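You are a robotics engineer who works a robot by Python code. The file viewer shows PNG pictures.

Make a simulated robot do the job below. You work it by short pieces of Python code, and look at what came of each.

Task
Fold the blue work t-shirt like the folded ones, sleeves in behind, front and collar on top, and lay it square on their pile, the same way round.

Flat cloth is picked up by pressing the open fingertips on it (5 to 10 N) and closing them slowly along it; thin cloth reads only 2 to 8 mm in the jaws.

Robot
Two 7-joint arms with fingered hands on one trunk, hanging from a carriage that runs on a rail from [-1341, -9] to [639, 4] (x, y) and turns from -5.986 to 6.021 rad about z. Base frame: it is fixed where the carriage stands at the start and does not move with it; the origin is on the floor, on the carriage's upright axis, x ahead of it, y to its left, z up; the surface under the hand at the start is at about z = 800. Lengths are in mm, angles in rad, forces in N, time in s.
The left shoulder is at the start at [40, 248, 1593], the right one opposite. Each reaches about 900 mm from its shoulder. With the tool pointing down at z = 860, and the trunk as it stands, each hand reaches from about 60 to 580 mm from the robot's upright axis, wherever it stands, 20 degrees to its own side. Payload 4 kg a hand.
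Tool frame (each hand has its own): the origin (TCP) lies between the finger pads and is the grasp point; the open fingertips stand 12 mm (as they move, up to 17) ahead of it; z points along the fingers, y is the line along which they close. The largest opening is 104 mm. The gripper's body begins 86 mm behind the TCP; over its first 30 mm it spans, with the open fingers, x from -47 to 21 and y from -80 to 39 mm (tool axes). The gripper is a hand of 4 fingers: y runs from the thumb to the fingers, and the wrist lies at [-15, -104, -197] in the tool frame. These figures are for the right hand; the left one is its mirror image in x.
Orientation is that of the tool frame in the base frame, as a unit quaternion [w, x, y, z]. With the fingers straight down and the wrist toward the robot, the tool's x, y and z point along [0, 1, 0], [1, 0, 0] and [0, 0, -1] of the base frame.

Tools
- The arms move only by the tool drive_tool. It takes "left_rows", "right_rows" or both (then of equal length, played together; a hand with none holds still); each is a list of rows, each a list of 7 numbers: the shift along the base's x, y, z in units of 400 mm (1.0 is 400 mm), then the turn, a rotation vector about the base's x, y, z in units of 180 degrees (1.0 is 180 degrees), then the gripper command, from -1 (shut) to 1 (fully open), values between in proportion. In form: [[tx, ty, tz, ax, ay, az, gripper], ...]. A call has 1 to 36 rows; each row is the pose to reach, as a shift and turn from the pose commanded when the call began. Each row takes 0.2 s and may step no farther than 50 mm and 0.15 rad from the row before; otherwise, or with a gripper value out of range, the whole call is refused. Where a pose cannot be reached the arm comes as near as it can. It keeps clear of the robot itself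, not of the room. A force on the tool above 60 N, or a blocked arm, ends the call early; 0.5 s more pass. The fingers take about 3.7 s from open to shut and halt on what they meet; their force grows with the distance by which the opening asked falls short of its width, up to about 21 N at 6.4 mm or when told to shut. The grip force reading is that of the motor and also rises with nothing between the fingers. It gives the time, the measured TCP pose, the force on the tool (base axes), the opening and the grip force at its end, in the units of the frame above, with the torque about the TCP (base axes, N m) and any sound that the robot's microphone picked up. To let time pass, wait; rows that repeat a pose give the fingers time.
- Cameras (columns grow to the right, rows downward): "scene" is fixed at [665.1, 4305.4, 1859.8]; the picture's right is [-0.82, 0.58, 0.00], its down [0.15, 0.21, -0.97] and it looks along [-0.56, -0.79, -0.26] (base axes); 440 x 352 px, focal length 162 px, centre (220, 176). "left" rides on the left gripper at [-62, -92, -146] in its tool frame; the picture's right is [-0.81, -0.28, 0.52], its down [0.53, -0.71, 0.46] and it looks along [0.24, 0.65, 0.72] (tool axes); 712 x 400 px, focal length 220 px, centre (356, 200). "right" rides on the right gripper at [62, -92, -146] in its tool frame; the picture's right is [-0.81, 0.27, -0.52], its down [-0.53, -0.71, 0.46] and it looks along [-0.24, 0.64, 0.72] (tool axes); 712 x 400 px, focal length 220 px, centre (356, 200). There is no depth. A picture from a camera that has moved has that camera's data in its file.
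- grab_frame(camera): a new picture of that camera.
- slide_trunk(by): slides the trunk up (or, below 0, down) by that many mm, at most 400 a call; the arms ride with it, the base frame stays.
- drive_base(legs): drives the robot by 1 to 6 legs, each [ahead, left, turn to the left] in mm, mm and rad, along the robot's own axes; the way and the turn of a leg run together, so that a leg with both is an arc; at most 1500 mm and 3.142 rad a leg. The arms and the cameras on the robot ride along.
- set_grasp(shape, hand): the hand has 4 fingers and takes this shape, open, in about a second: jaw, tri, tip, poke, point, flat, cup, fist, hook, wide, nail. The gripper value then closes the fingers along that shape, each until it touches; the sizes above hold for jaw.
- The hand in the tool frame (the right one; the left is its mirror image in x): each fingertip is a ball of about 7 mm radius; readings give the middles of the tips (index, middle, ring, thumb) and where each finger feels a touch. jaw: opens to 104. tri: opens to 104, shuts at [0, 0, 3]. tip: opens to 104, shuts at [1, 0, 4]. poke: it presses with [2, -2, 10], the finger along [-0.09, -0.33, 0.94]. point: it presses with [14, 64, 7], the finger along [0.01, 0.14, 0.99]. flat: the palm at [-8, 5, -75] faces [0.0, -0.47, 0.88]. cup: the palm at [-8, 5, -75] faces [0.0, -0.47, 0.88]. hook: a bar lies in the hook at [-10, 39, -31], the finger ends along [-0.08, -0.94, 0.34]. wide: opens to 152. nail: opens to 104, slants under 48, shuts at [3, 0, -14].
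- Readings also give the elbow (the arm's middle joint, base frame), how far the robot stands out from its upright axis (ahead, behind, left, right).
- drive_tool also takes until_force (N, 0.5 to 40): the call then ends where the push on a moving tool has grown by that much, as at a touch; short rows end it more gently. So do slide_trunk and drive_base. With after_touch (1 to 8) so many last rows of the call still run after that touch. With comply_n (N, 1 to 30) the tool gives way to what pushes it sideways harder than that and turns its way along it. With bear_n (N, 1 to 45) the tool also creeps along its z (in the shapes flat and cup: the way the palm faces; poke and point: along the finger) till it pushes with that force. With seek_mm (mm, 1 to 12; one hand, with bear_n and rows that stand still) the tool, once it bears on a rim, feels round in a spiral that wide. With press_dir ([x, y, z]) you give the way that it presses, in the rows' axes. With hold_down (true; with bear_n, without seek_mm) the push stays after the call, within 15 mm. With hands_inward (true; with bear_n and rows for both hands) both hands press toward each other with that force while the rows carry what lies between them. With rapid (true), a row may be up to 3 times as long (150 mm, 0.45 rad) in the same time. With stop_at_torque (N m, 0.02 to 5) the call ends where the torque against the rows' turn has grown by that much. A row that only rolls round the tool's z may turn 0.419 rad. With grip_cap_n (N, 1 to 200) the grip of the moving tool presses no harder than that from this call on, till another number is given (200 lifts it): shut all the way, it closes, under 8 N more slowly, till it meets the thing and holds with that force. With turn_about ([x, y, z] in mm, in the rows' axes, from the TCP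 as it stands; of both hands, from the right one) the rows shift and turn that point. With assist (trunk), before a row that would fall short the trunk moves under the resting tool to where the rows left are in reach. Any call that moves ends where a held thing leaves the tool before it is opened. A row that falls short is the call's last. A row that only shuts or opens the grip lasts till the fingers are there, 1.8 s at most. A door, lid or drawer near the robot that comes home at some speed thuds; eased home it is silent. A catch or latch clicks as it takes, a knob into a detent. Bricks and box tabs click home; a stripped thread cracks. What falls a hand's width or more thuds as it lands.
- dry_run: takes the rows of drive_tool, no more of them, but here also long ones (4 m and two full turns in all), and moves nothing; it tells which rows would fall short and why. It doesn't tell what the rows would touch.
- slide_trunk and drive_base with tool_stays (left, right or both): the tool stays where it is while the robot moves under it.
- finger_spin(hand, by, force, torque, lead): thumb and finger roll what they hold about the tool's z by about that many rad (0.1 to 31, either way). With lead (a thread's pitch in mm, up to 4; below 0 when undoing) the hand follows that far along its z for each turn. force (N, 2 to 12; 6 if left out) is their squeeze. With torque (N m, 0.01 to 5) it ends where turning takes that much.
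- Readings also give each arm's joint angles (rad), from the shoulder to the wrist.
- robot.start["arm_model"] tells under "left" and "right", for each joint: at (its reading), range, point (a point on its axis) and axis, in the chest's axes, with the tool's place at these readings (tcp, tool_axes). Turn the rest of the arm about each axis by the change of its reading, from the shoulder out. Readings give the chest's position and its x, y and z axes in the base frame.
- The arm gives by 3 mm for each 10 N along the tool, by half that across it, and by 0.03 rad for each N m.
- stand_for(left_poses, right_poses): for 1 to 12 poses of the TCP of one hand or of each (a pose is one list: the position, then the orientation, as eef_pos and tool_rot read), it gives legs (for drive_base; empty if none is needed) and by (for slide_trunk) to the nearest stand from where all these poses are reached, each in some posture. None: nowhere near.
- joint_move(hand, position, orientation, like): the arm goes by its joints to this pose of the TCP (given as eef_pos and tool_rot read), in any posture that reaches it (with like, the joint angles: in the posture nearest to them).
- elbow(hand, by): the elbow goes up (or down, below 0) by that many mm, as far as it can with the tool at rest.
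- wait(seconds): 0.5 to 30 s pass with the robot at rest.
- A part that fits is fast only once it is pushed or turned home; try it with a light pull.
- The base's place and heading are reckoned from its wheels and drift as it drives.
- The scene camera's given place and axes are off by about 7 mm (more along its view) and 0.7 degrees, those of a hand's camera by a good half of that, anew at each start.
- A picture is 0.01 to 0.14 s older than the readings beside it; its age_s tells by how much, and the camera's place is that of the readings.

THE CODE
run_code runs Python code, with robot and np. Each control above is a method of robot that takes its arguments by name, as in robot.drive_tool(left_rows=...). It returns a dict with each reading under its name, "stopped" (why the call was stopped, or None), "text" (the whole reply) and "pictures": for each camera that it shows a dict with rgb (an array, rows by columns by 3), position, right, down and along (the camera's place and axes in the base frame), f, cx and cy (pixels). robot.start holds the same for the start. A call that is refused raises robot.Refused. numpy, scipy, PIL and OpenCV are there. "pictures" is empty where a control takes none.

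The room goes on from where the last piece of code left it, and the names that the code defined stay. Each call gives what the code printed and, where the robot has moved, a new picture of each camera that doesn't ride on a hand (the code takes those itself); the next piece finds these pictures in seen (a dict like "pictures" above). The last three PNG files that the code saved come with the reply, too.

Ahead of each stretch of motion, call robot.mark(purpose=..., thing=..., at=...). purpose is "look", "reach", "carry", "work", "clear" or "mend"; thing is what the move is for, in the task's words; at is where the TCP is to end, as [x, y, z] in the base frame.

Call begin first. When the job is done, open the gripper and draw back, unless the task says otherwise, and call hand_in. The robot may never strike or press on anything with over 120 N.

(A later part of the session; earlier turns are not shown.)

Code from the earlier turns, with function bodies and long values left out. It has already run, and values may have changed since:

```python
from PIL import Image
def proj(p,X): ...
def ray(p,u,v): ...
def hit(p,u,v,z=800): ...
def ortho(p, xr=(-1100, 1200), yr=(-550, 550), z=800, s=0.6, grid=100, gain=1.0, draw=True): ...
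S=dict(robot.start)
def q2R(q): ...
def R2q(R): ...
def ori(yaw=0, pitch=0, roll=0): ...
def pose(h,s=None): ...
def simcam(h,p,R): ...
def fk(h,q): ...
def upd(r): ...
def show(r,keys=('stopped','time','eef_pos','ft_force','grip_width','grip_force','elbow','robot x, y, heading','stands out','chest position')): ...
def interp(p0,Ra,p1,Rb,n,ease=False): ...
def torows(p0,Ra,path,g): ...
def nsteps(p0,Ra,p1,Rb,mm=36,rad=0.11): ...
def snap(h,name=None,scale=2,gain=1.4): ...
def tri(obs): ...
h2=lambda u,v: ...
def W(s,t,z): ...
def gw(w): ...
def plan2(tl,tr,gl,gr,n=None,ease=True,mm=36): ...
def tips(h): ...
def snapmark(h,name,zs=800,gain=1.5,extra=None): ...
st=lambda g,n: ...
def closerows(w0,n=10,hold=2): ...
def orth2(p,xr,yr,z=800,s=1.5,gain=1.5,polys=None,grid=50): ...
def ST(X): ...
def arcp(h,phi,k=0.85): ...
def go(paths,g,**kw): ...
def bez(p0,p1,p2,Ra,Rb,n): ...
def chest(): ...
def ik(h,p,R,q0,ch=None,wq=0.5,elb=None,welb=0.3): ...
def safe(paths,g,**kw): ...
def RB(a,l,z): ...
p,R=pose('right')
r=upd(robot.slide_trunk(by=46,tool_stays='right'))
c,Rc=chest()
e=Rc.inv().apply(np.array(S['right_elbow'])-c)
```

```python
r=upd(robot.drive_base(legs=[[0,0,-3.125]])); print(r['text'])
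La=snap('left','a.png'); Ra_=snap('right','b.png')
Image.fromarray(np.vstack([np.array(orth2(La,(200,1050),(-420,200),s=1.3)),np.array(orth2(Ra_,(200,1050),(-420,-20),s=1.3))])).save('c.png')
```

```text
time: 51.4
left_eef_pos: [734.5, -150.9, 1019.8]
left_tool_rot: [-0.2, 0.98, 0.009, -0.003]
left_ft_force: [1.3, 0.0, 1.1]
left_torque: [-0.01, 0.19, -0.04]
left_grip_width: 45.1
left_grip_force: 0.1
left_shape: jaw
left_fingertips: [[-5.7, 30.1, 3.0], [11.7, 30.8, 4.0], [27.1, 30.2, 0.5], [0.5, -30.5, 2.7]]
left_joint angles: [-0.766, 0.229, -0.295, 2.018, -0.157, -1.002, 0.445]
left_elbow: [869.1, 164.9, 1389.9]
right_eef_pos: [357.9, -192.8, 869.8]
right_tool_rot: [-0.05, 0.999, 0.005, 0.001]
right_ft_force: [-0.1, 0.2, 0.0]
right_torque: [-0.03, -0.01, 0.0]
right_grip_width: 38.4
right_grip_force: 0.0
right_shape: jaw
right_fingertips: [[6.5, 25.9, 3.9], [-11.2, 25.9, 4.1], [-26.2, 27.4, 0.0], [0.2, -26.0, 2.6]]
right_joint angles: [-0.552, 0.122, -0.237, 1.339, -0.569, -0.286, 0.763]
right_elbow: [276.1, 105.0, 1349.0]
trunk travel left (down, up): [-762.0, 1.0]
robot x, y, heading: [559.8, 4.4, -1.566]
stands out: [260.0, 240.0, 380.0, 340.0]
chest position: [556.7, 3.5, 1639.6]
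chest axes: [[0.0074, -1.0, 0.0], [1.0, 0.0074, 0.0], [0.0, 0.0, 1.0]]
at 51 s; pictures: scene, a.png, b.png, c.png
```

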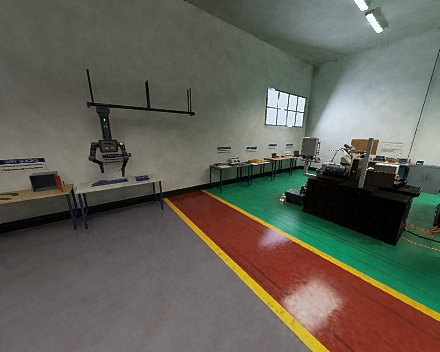

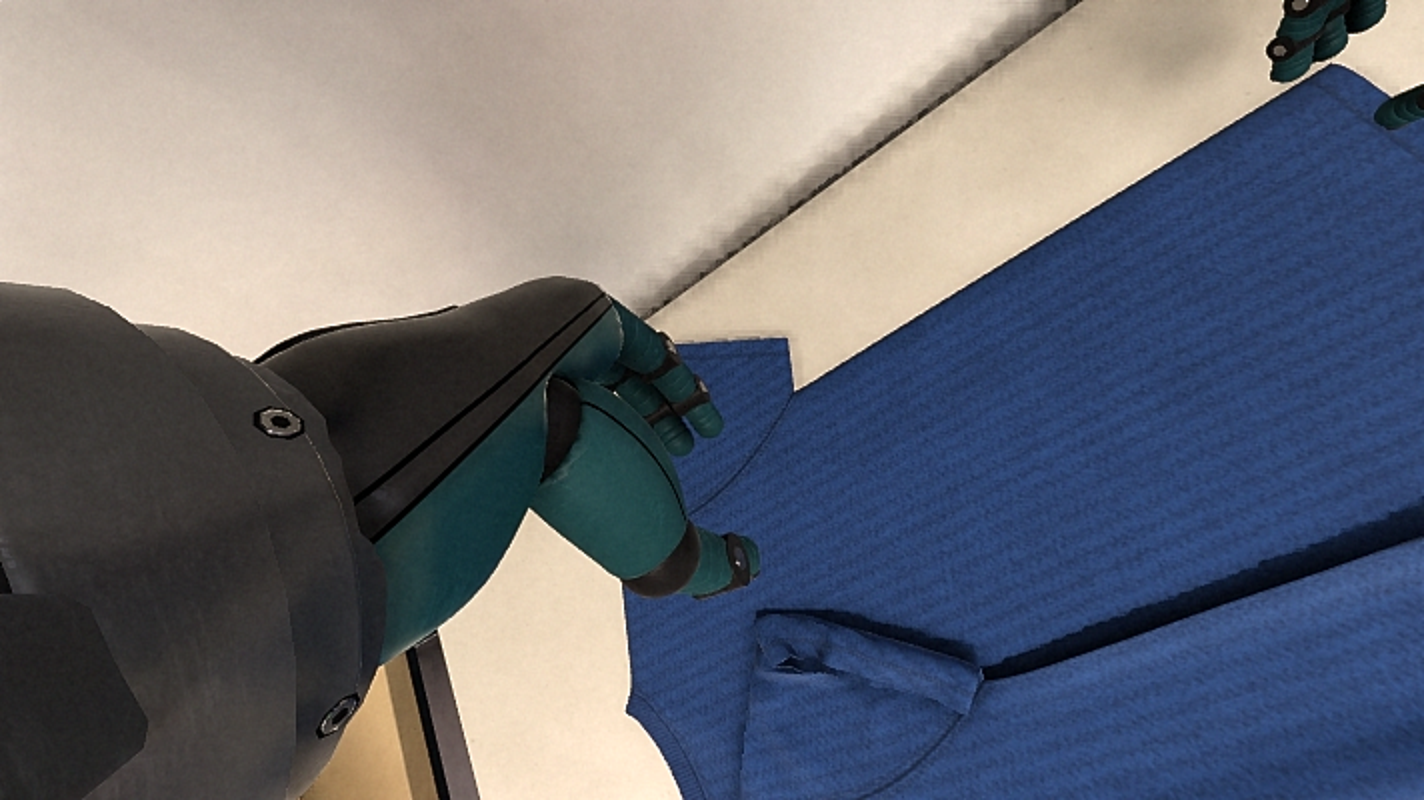

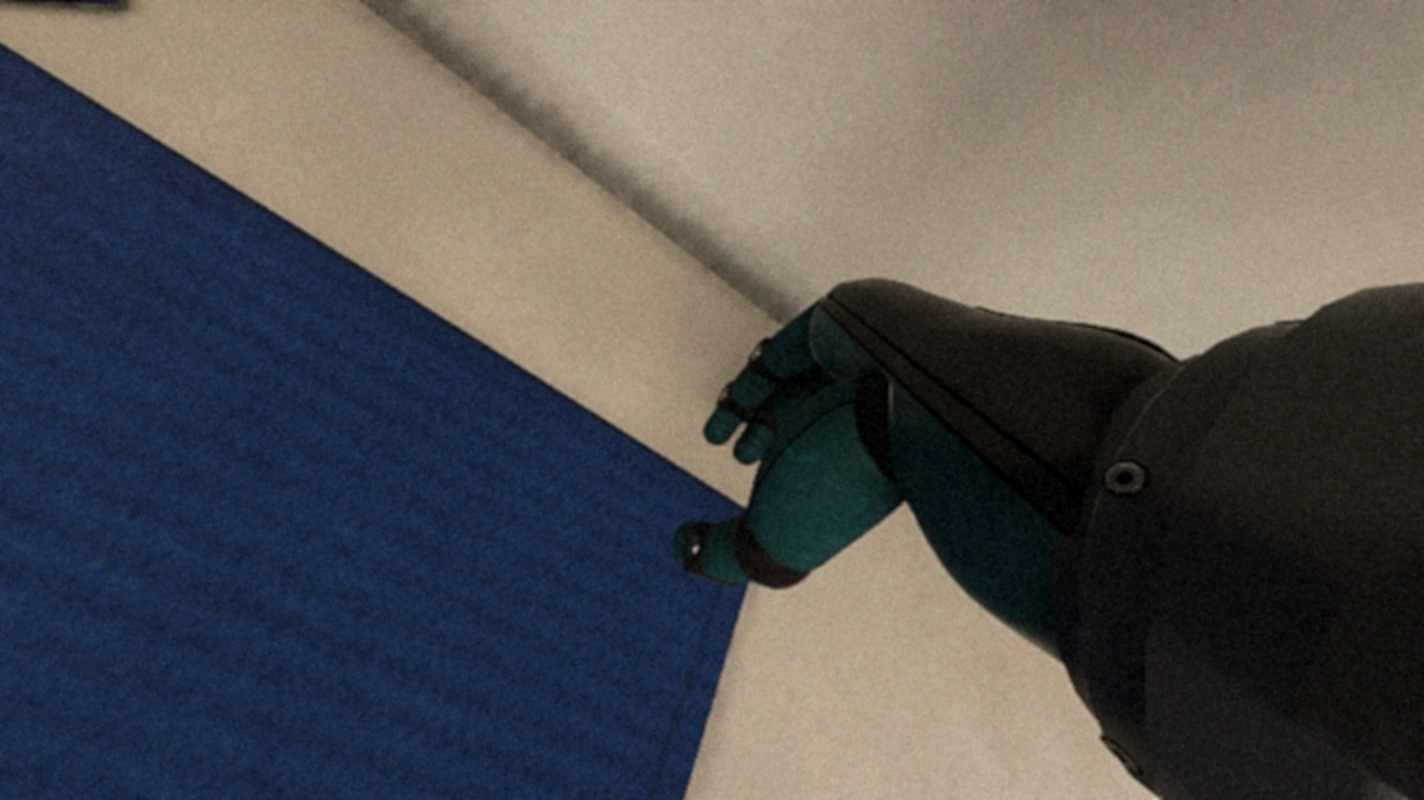

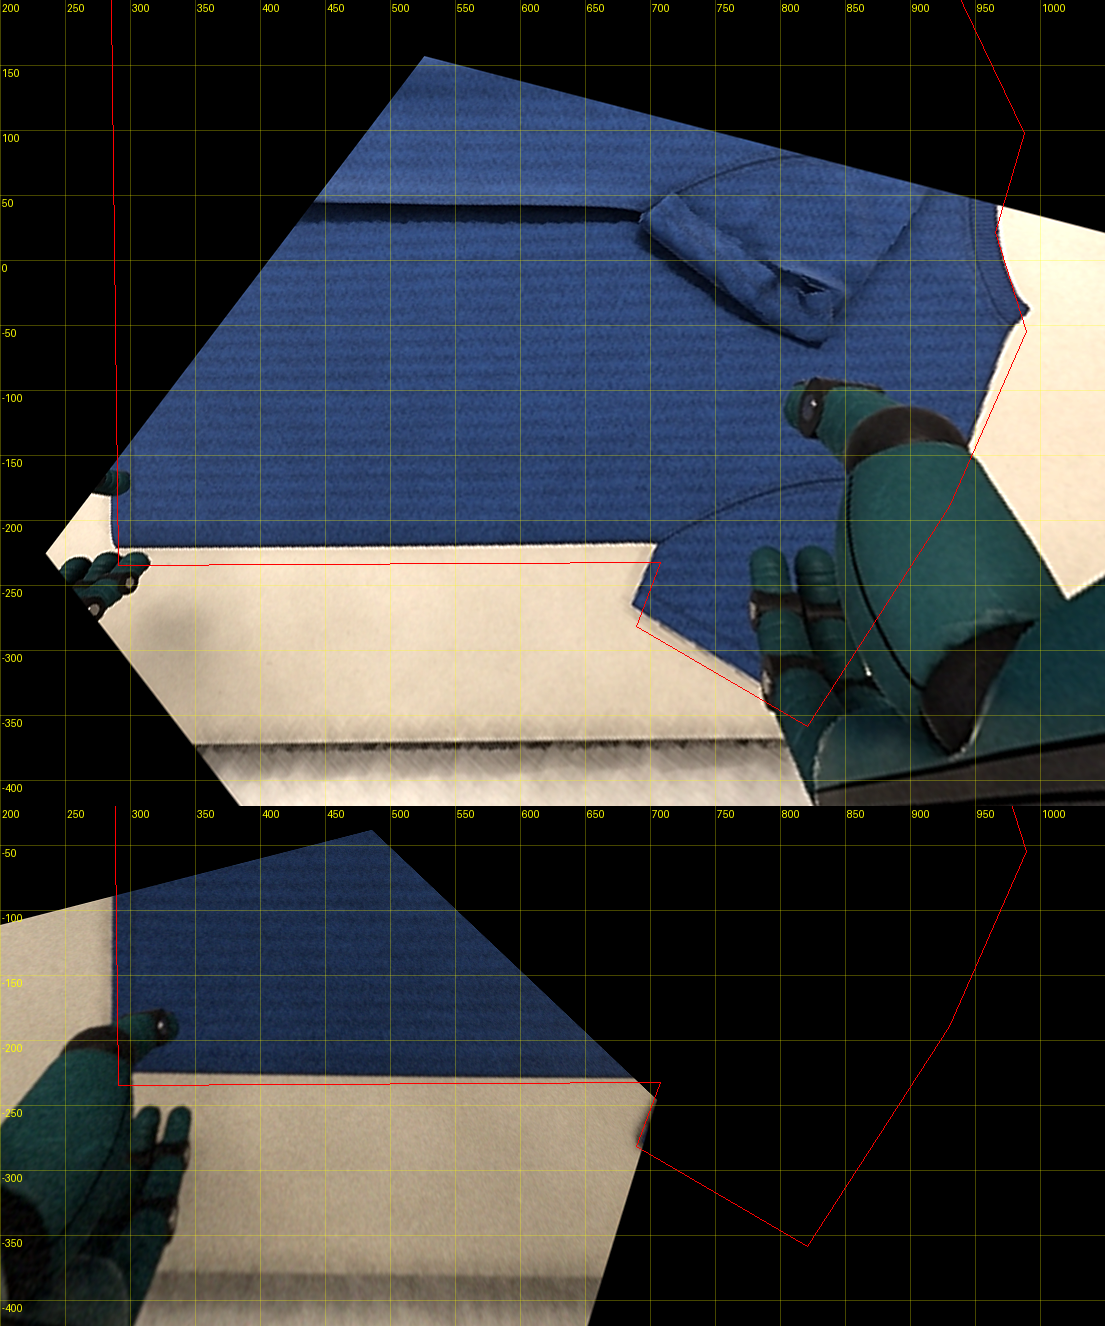

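```python
r=upd(robot.slide_trunk(by=-46,tool_stays='right'))
Y2=-90+0.4
paths={}
for h,T in(('left',[797,-296,835]),('right',[325,-192,835])):
    p,R=pose(h); paths[h]=interp(p,R,np.array(T,float),ori(Y2),8,True)
r=safe(paths,gw(38))
La=snapmark('left','a.png'); Ra_=snapmark('right','b.png')
print(tips('left').round(),tips('right').round())
Image.fromarray(np.hstack([np.array(orth2(Ra_,(230,500),(-400,-100),s=2.2)),np.array(orth2(La,(620,950),(-400,-100),s=2.2))])).save('c.png')
```

```text
stopped None | time 54.8 | left_eef_pos [796.7, -296.2, 834.8] | left_ft_force [0.1, 0.0, 0.2] | left_grip_width 36.8 | left_grip_force 0.0 | left_joint angles [-0.365, 0.166, -0.208, 1.257, -0.36, -0.26, 0.6] | left_elbow [852.0, 52.0, 1283.1] | right_eef_pos [325.5, -192.4, 834.7] | right_ft_force [-0.5, 0.5, -0.3] | right_grip_width 38.4 | right_grip_force 0.0 | right_joint angles [-0.618, 0.089, -0.105, 1.361, -0.651, -0.117, 0.764] | right_elbow [282.2, 124.0, 1312.9] | stands out [370.0, 200.0, 360.0, 330.0] | chest position [556.8, 3.6, 1594.0] | 
[[ 791. -322.  831.]
 [ 809. -322.  831.]
 [ 824. -322.  835.]
 [ 796. -269.  831.]] [[ 332. -218.  831.]
 [ 315. -218.  831.]
 [ 300. -220.  835.]
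 [ 325. -166.  832.]]
at 55 s; pictures: scene, a.png, b.png, c.png
```

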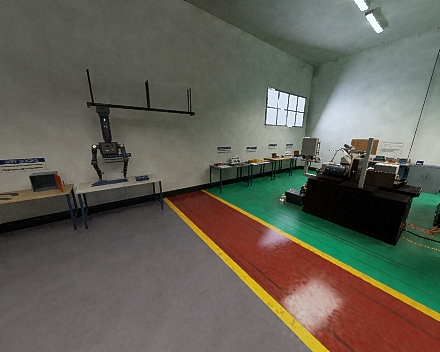

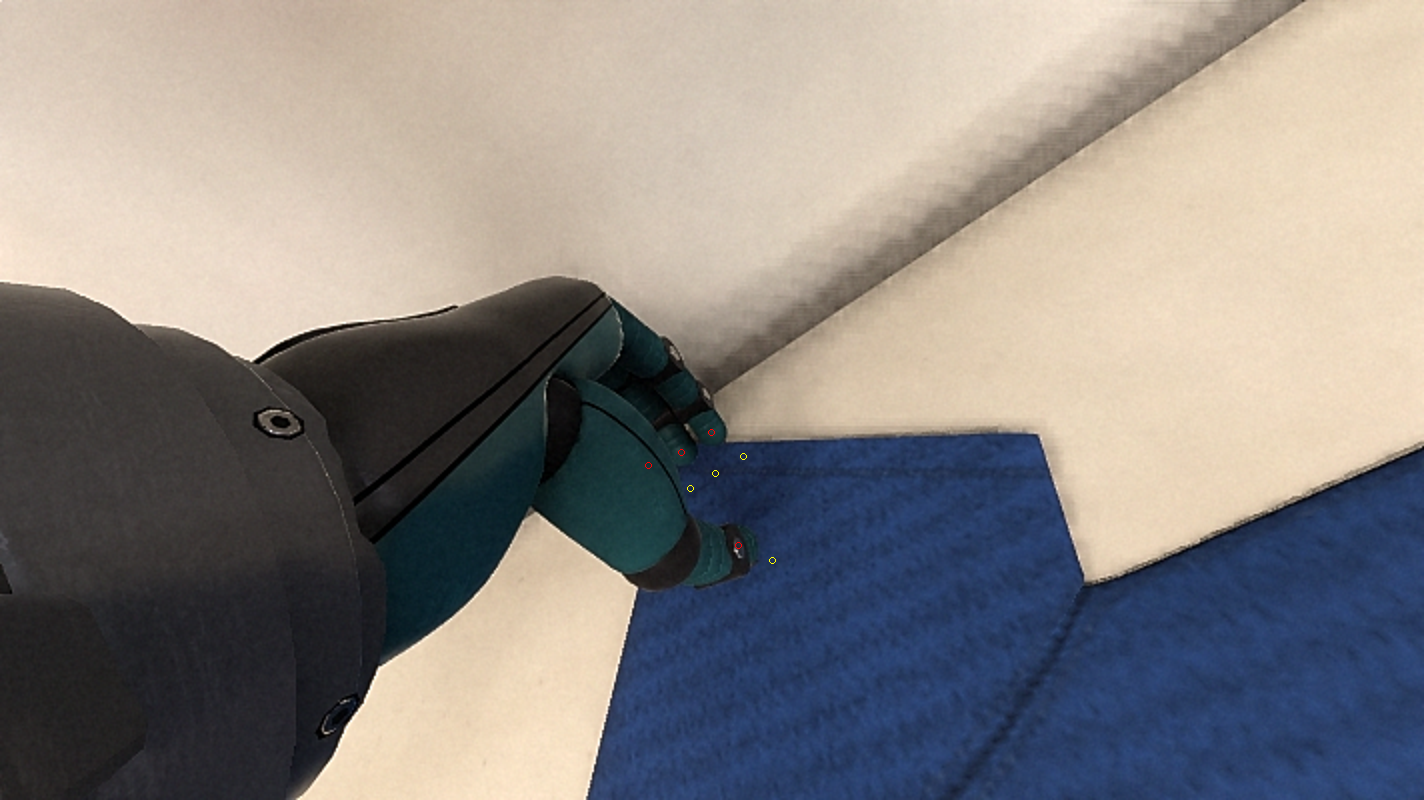

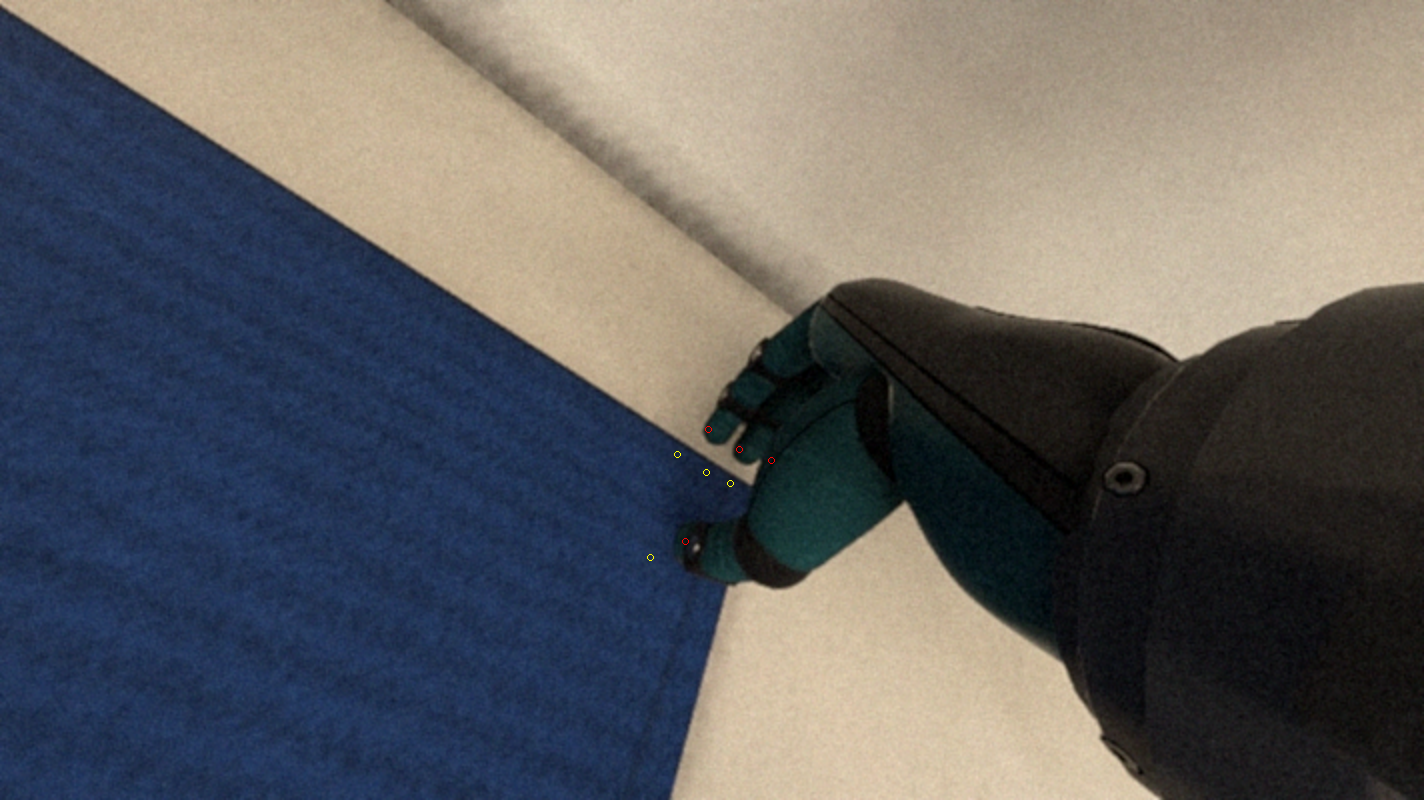

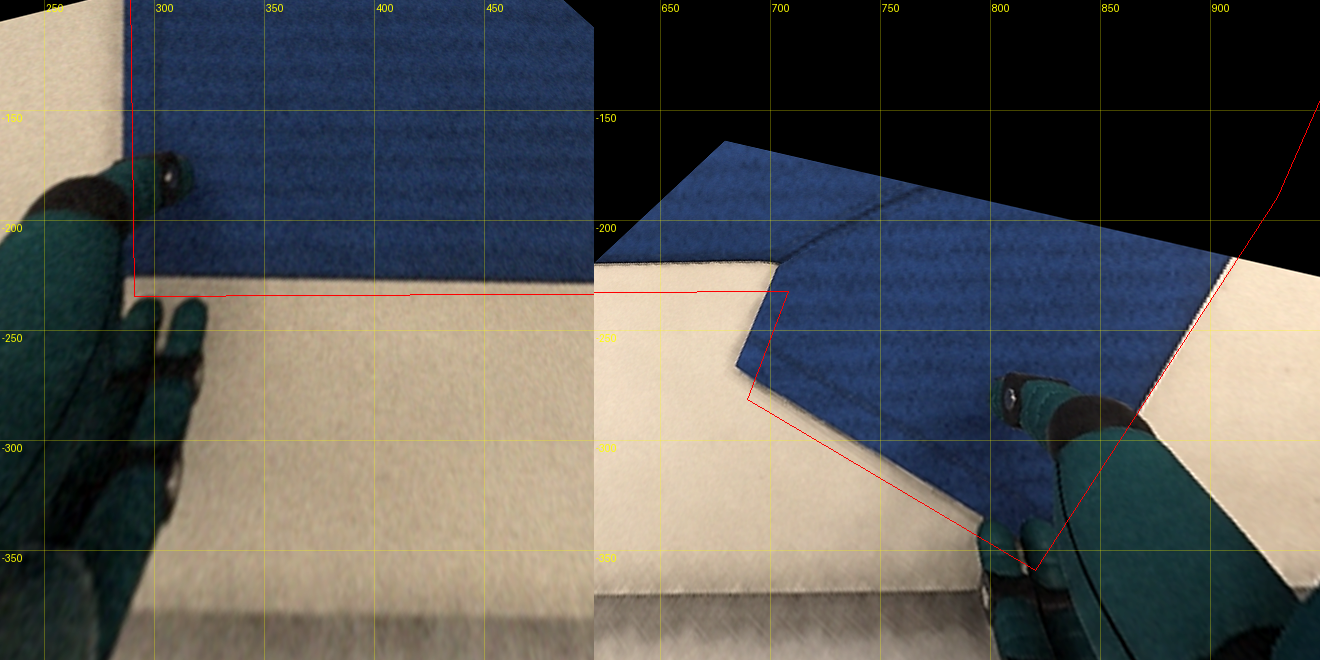

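```python
paths={}
for h,T in(('left',[797,-296,815]),('right',[325,-190,816])):
    p,R=pose(h); paths[h]=interp(p,R,np.array(T,float),ori(Y2),2)
r=go(paths,gw(38))
r=upd(robot.drive_tool(left_rows=st(gw(38),4),right_rows=st(gw(38),4),bear_n=7)); show(r)
def closeshift(w0,d,n=10,hold=3):
    rows=[]
    for i in range(1,n+hold+1):
        f=min(1,i/n); w=w0*(1-f)
        k=min(1,(w0-w)/(w0-5))
        rows.append([*(np.array(d)*k/400).tolist(),0,0,0,float(gw(w))])
    return rows
r=upd(robot.drive_tool(left_rows=closeshift(38,[0,18,0]),right_rows=closeshift(38,[0,18,0]),bear_n=7)); print(r['text'])
La=snapmark('left','a.png'); Ra_=snapmark('right','b.png')
Image.fromarray(np.hstack([np.array(orth2(Ra_,(230,500),(-400,-100),s=2.2)),np.array(orth2(La,(620,950),(-400,-100),s=2.2))])).save('c.png')
```

```text
stopped None | time 56.9 | left_eef_pos [796.6, -296.9, 811.3] | left_ft_force [0.5, 1.9, 9.1] | left_grip_width 38.7 | left_grip_force 0.0 | left_elbow [839.1, 35.0, 1277.0] | right_eef_pos [325.7, -191.6, 813.3] | right_ft_force [-0.5, 0.9, 11.7] | right_grip_width 36.8 | right_grip_force 0.0 | right_elbow [298.1, 108.9, 1303.2] | robot x, y, heading [559.8, 4.4, -1.565] | stands out [370.0, 180.0, 340.0, 310.0] | chest position [556.6, 3.5, 1594.1] | 
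time: 60.1
left_eef_pos: [797.6, -281.1, 811.5]
left_tool_rot: [0.005, 1.0, 0.001, -0.002]
left_ft_force: [1.6, -0.7, 7.8]
left_mean force: [1.25, -1.08, 8.87]
left_torque: [-0.11, 0.05, 0.01]
left_grip_width: 5.1
left_grip_force: 20.9
left_shape: jaw
left_fingertips: [[-7.9, 11.8, 3.6], [11.1, 7.9, 3.4], [27.2, 5.1, 0.4], [-1.9, -1.2, 0.7]]
left_joint angles: [-0.353, 0.11, -0.145, 1.136, -0.421, -0.136, 0.586]
left_elbow: [836.0, 48.9, 1279.8]
right_eef_pos: [326.1, -175.2, 813.0]
right_tool_rot: [0.005, 1.0, 0.004, 0.002]
right_ft_force: [0.5, -0.8, 7.8]
right_mean force: [0.27, -1.05, 7.94]
right_torque: [-0.1, -0.08, 0.01]
right_grip_width: 6.4
right_grip_force: 21.4
right_shape: jaw
right_fingertips: [[4.8, 11.5, 3.9], [-11.3, 9.1, 3.0], [-27.7, 7.9, -0.3], [1.8, -1.0, 0.4]]
right_joint angles: [-0.599, -0.003, 0.005, 1.244, -0.716, 0.012, 0.71]
right_elbow: [309.0, 118.9, 1308.0]
left joints allow a turn about the tool's z of: [2.443, -0.175]
right joints allow a turn about the tool's z of: [0.175, -5.411]
trunk travel left (down, up): [-716.0, 47.0]
robot x, y, heading: [559.8, 4.4, -1.565]
stands out: [340.0, 190.0, 340.0, 300.0]
chest position: [556.9, 3.1, 1593.9]
chest axes: [[0.008, -1.0, 0.0007], [1.0, 0.008, 0.0003], [-0.0004, 0.0007, 1.0]]
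at 60 s; pictures: scene, a.png, b.png, c.png
```

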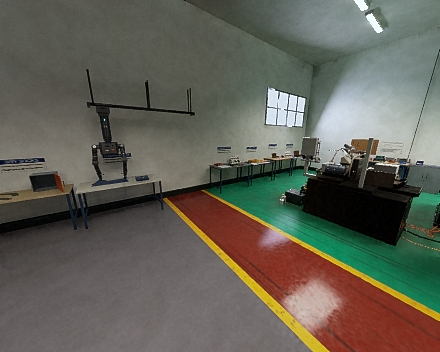

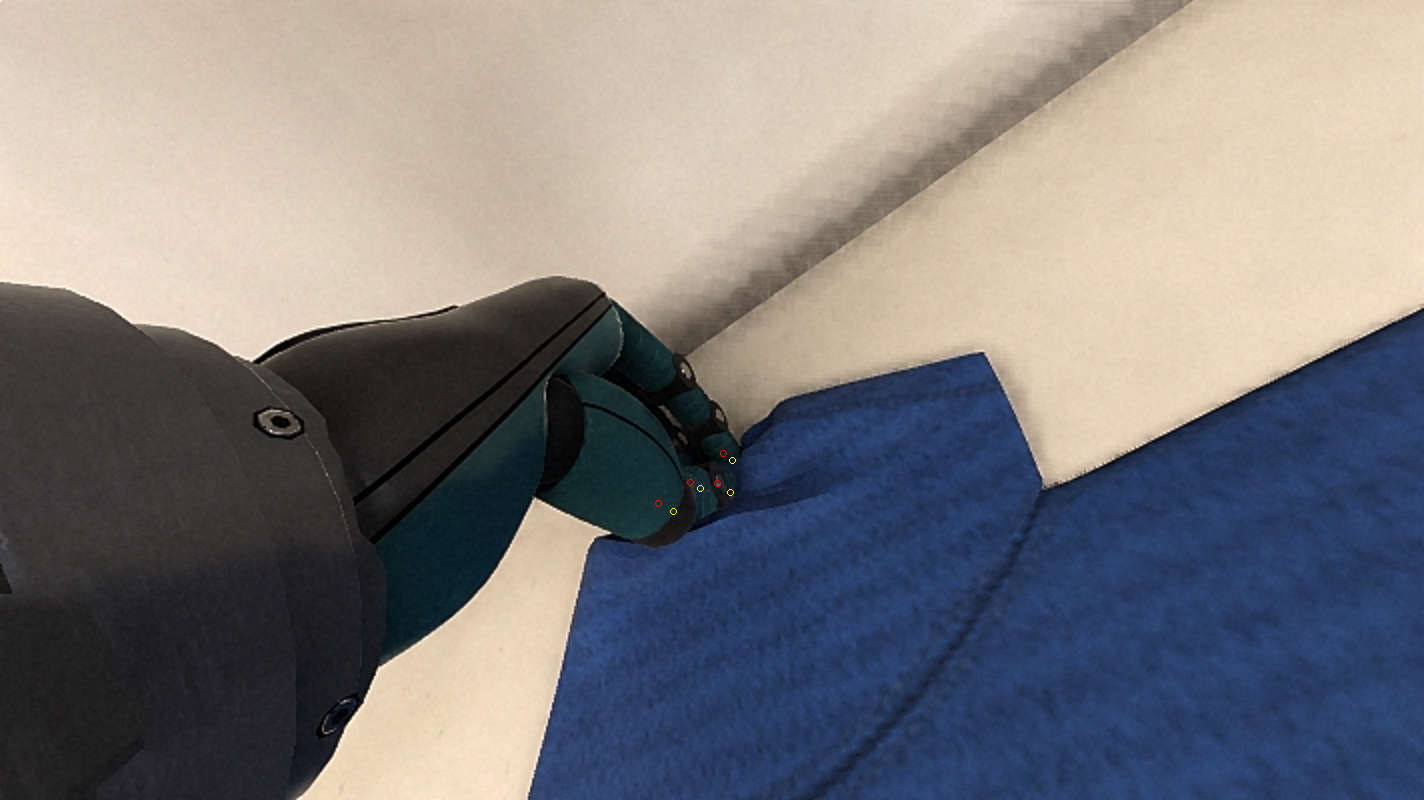

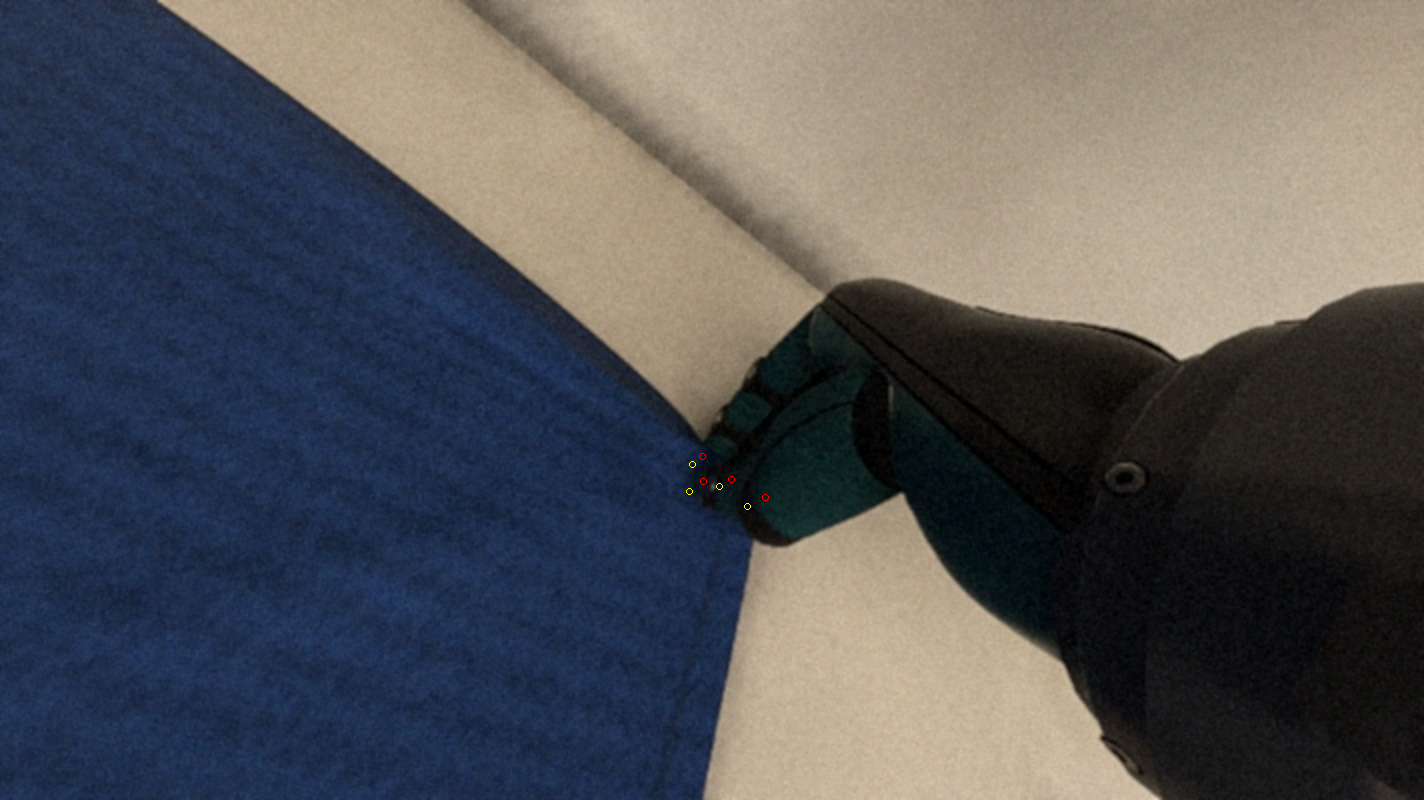

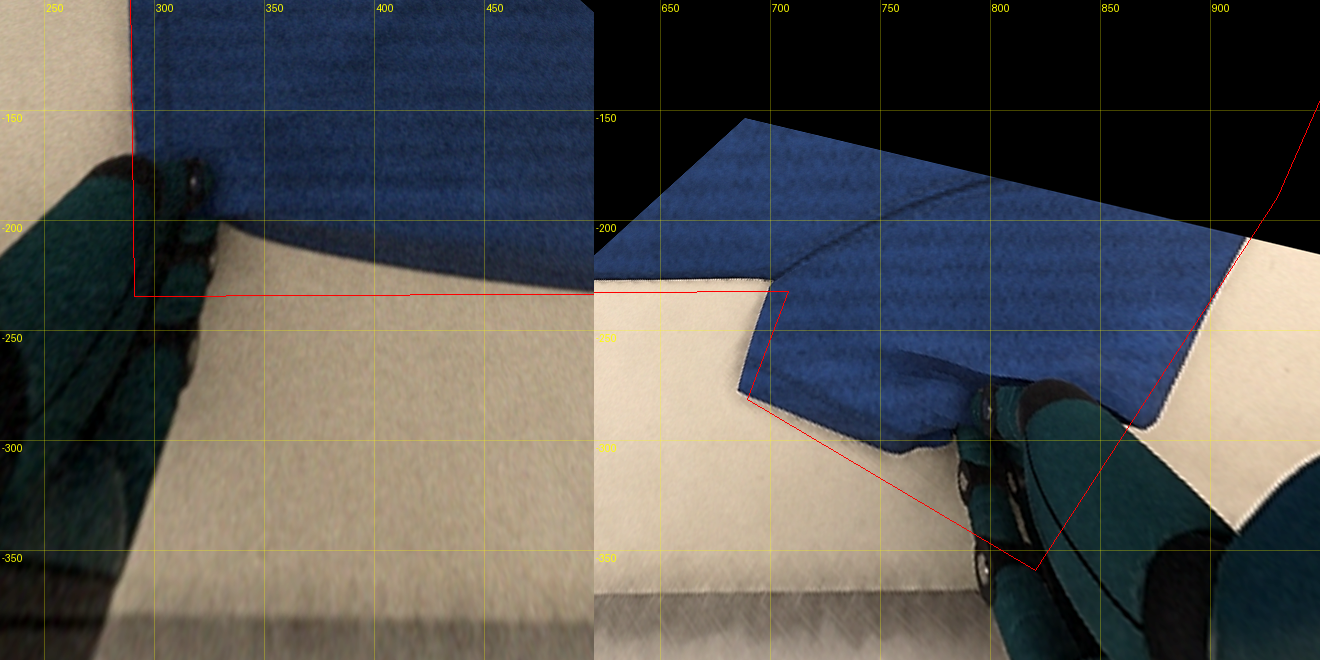

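```python
B0={h:pose(h)[0] for h in('left','right')}; YF={'left':-136,'right':-139}; ZE={'left':18,'right':9}
def arc2(h,phi,k=0.85):
    p=B0[h]; rho=YF[h]-p[1]
    return np.array([p[0],YF[h]-rho*np.cos(phi),p[2]+4+(rho*k+4)*np.sin(phi)+(ZE[h]-4)*phi/np.pi])
robot.mark(purpose='work',thing='fold the wall side and sleeve of the t-shirt onto its back',at=arc2('left',np.pi).tolist())
phis=np.linspace(0,np.pi,23)[1:]
paths={h:[(arc2(h,f),ori(Y2,-22*np.clip((f/np.pi-0.45)/0.55,0,1))) for f in phis] for h in B0}
r=safe(paths,-1)
La=snapmark('left','a.png'); Ra_=snapmark('right','b.png')
Image.fromarray(np.vstack([np.array(orth2(La,(200,1050),(-250,150))),np.array(orth2(Ra_,(200,1050),(-250,150)))])).save('c.png')
```

```text
stopped None | time 65.0 | left_eef_pos [797.4, 12.8, 826.4] | left_ft_force [-0.5, 0.4, -0.4] | left_grip_width 5.1 | left_grip_force 20.9 | left_joint angles [-0.682, -0.003, 0.042, 0.667, -0.044, 1.037, 0.026] | left_elbow [804.0, 146.2, 1322.0] | right_eef_pos [325.0, -99.4, 818.9] | right_ft_force [-0.1, 0.2, 1.2] | right_grip_width 2.9 | right_grip_force 21.2 | right_joint angles [-0.614, -0.108, 0.218, 0.876, -0.312, 0.784, 0.129] | right_elbow [336.2, 123.0, 1312.1] | stands out [250.0, 230.0, 300.0, 310.0] | chest position [556.7, 3.8, 1593.8] |
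at 65 s; pictures: scene, a.png, b.png, c.png
```

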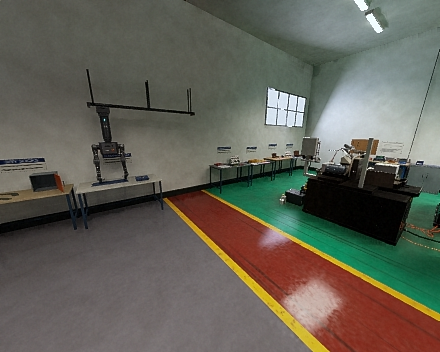

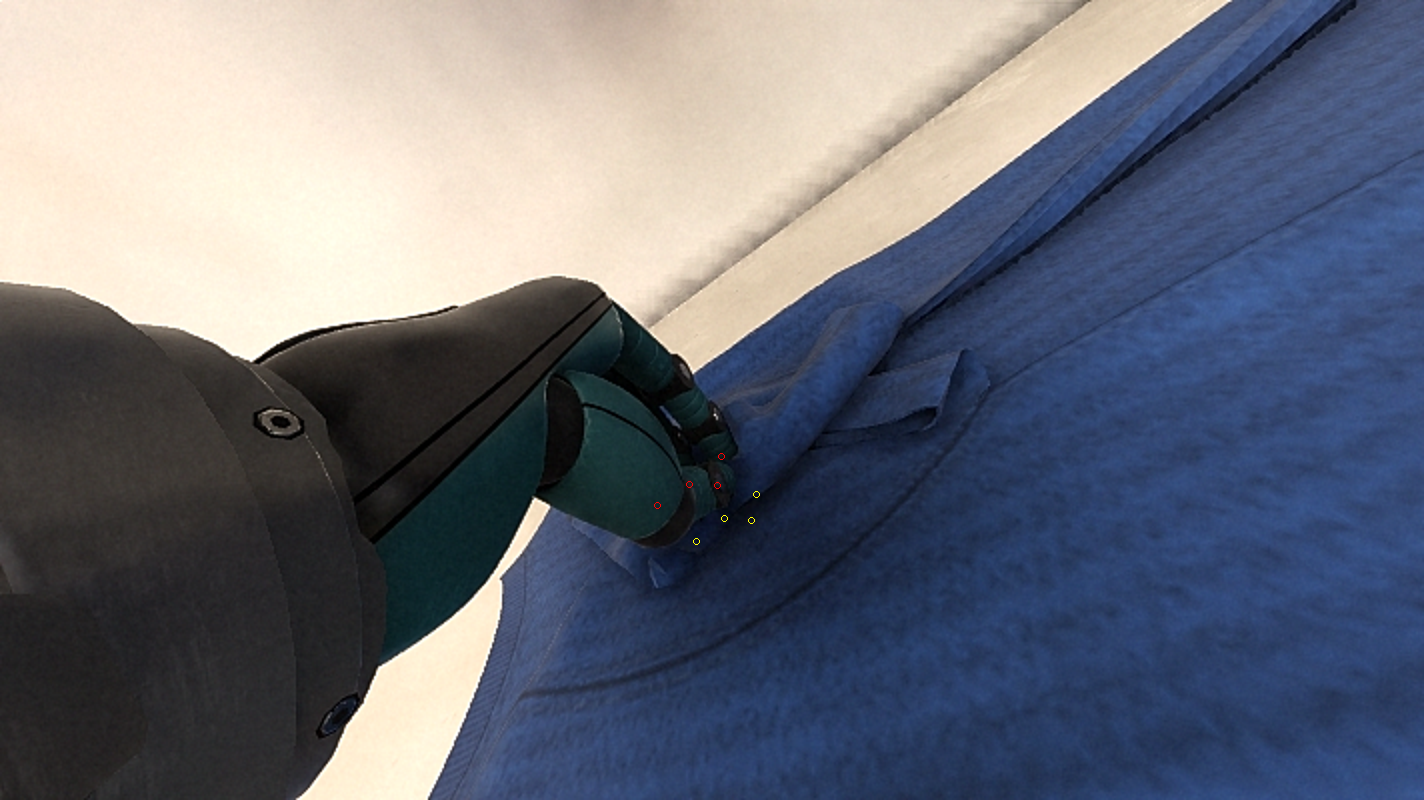

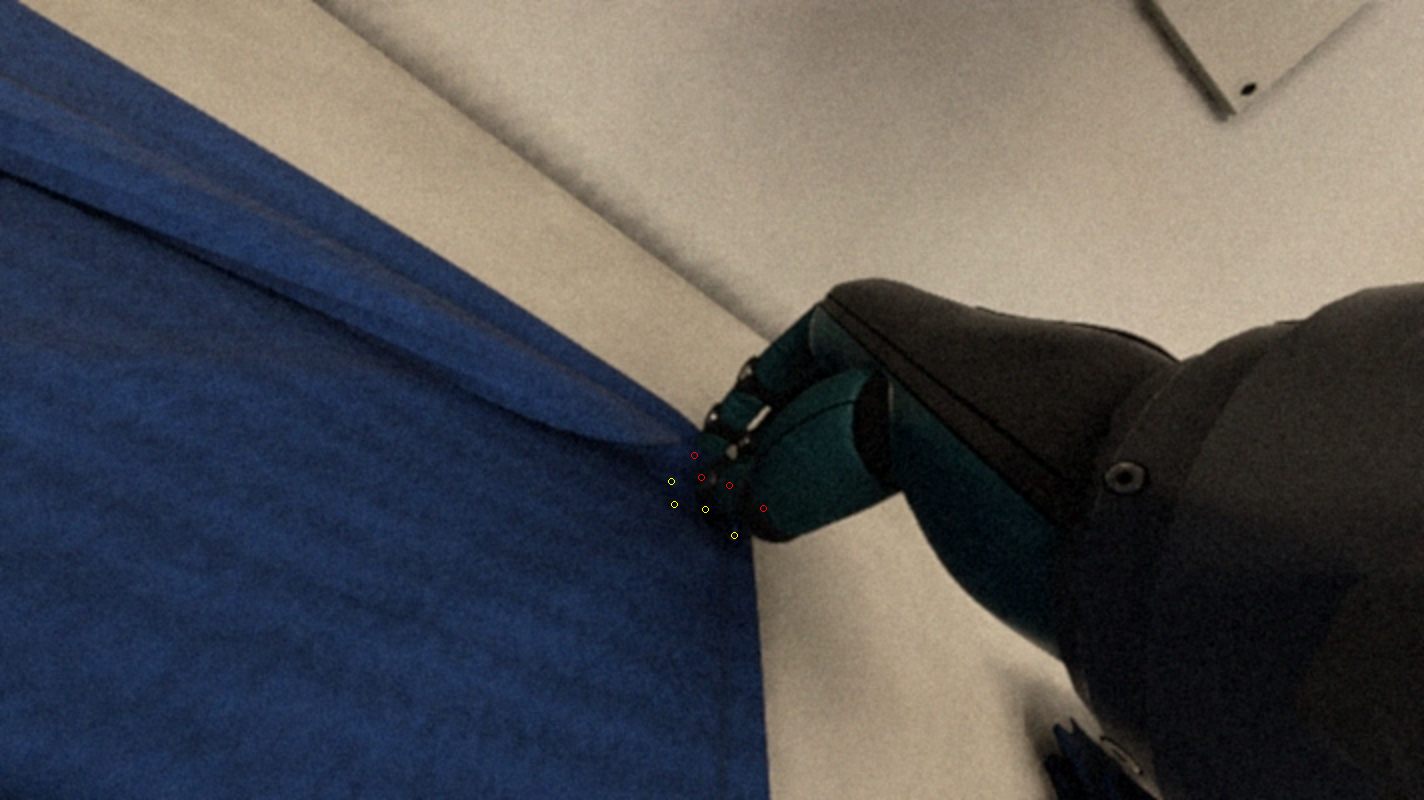

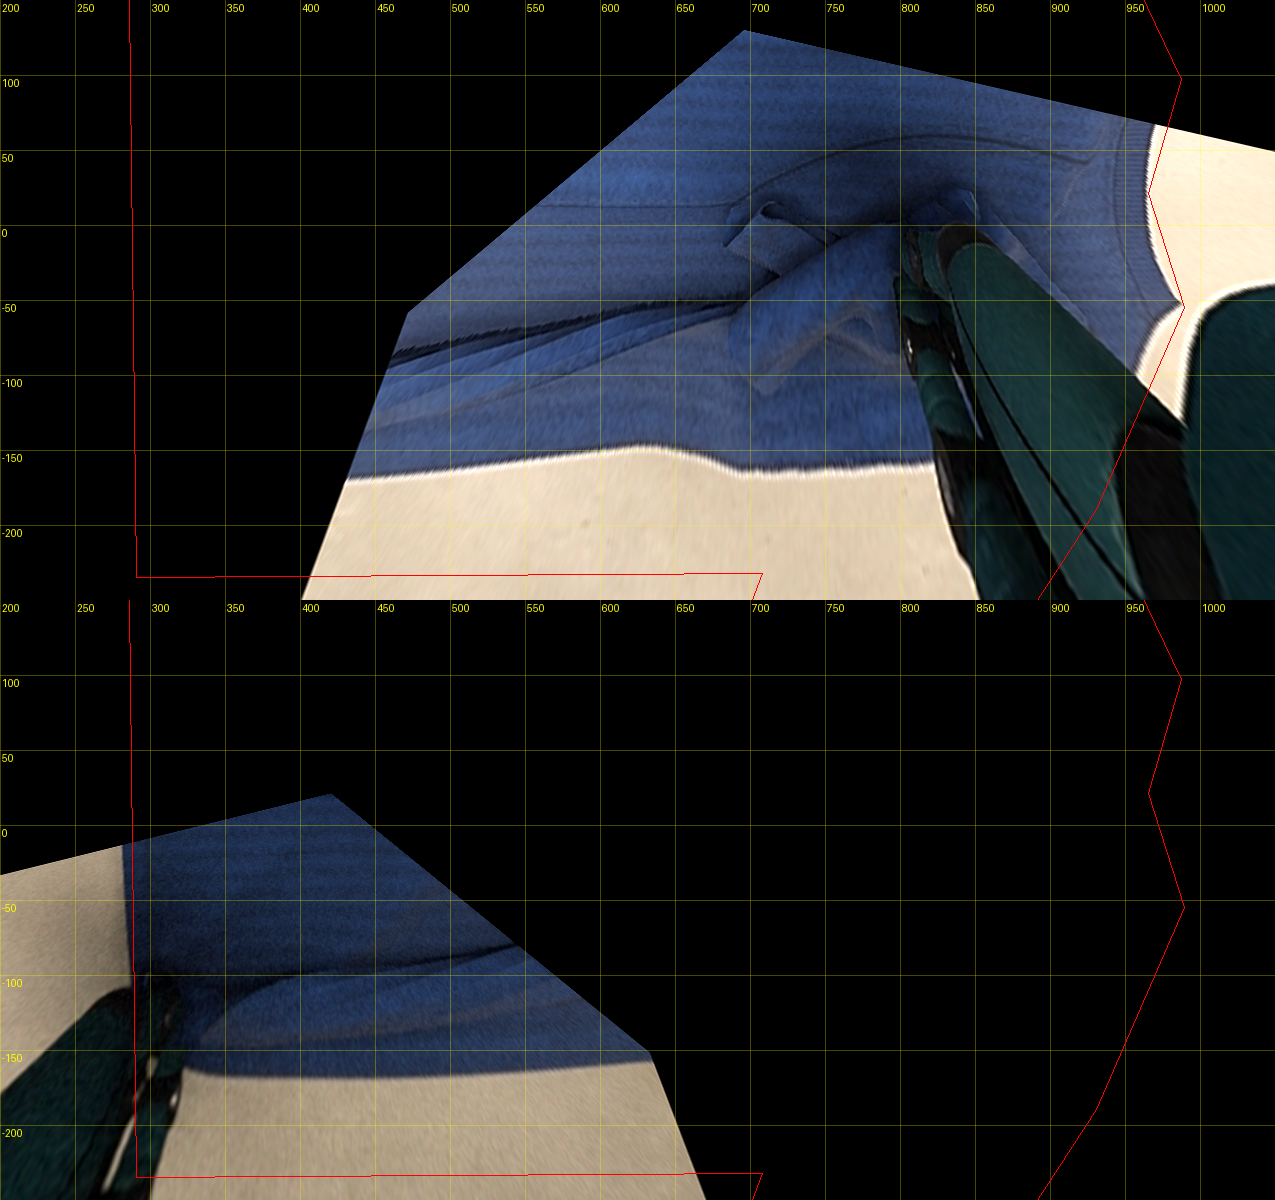

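```python
robot.mark(purpose='clear',thing='wall-side flap of the t-shirt',at=(pose('left')[0]+[0,26,6]).tolist())
n=8
paths={h:[(pose(h)[0]+np.array([0,26,dz])*(i+1)/n,ori(Y2,-22+14*(i+1)/n)) for i in range(n)] for h,dz in(('left',6),('right',6))}
r=safe(paths,list(np.linspace(-1,gw(44),n+1)[1:]))
La=snapmark('left','a.png'); Ra_=snapmark('right','b.png')
```

```text
stopped None | time 67.4 | left_eef_pos [796.7, 38.5, 832.7] | left_ft_force [-0.3, 0.1, -0.2] | left_grip_width 42.9 | left_grip_force 0.1 | left_joint angles [-0.887, -0.005, 0.031, 1.051, -0.056, 0.627, 0.037] | left_elbow [802.0, 196.9, 1364.9] | right_eef_pos [325.2, -73.6, 825.0] | right_ft_force [-0.1, 0.0, 0.3] | right_grip_width 42.9 | right_grip_force 0.1 | right_joint angles [-0.777, -0.031, 0.04, 1.182, -0.105, 0.382, 0.066] | right_elbow [316.0, 167.0, 1341.0] | stands out [250.0, 260.0, 300.0, 310.0] | chest position [556.7, 3.6, 1593.8] |
at 67 s; pictures: scene, a.png, b.png
```

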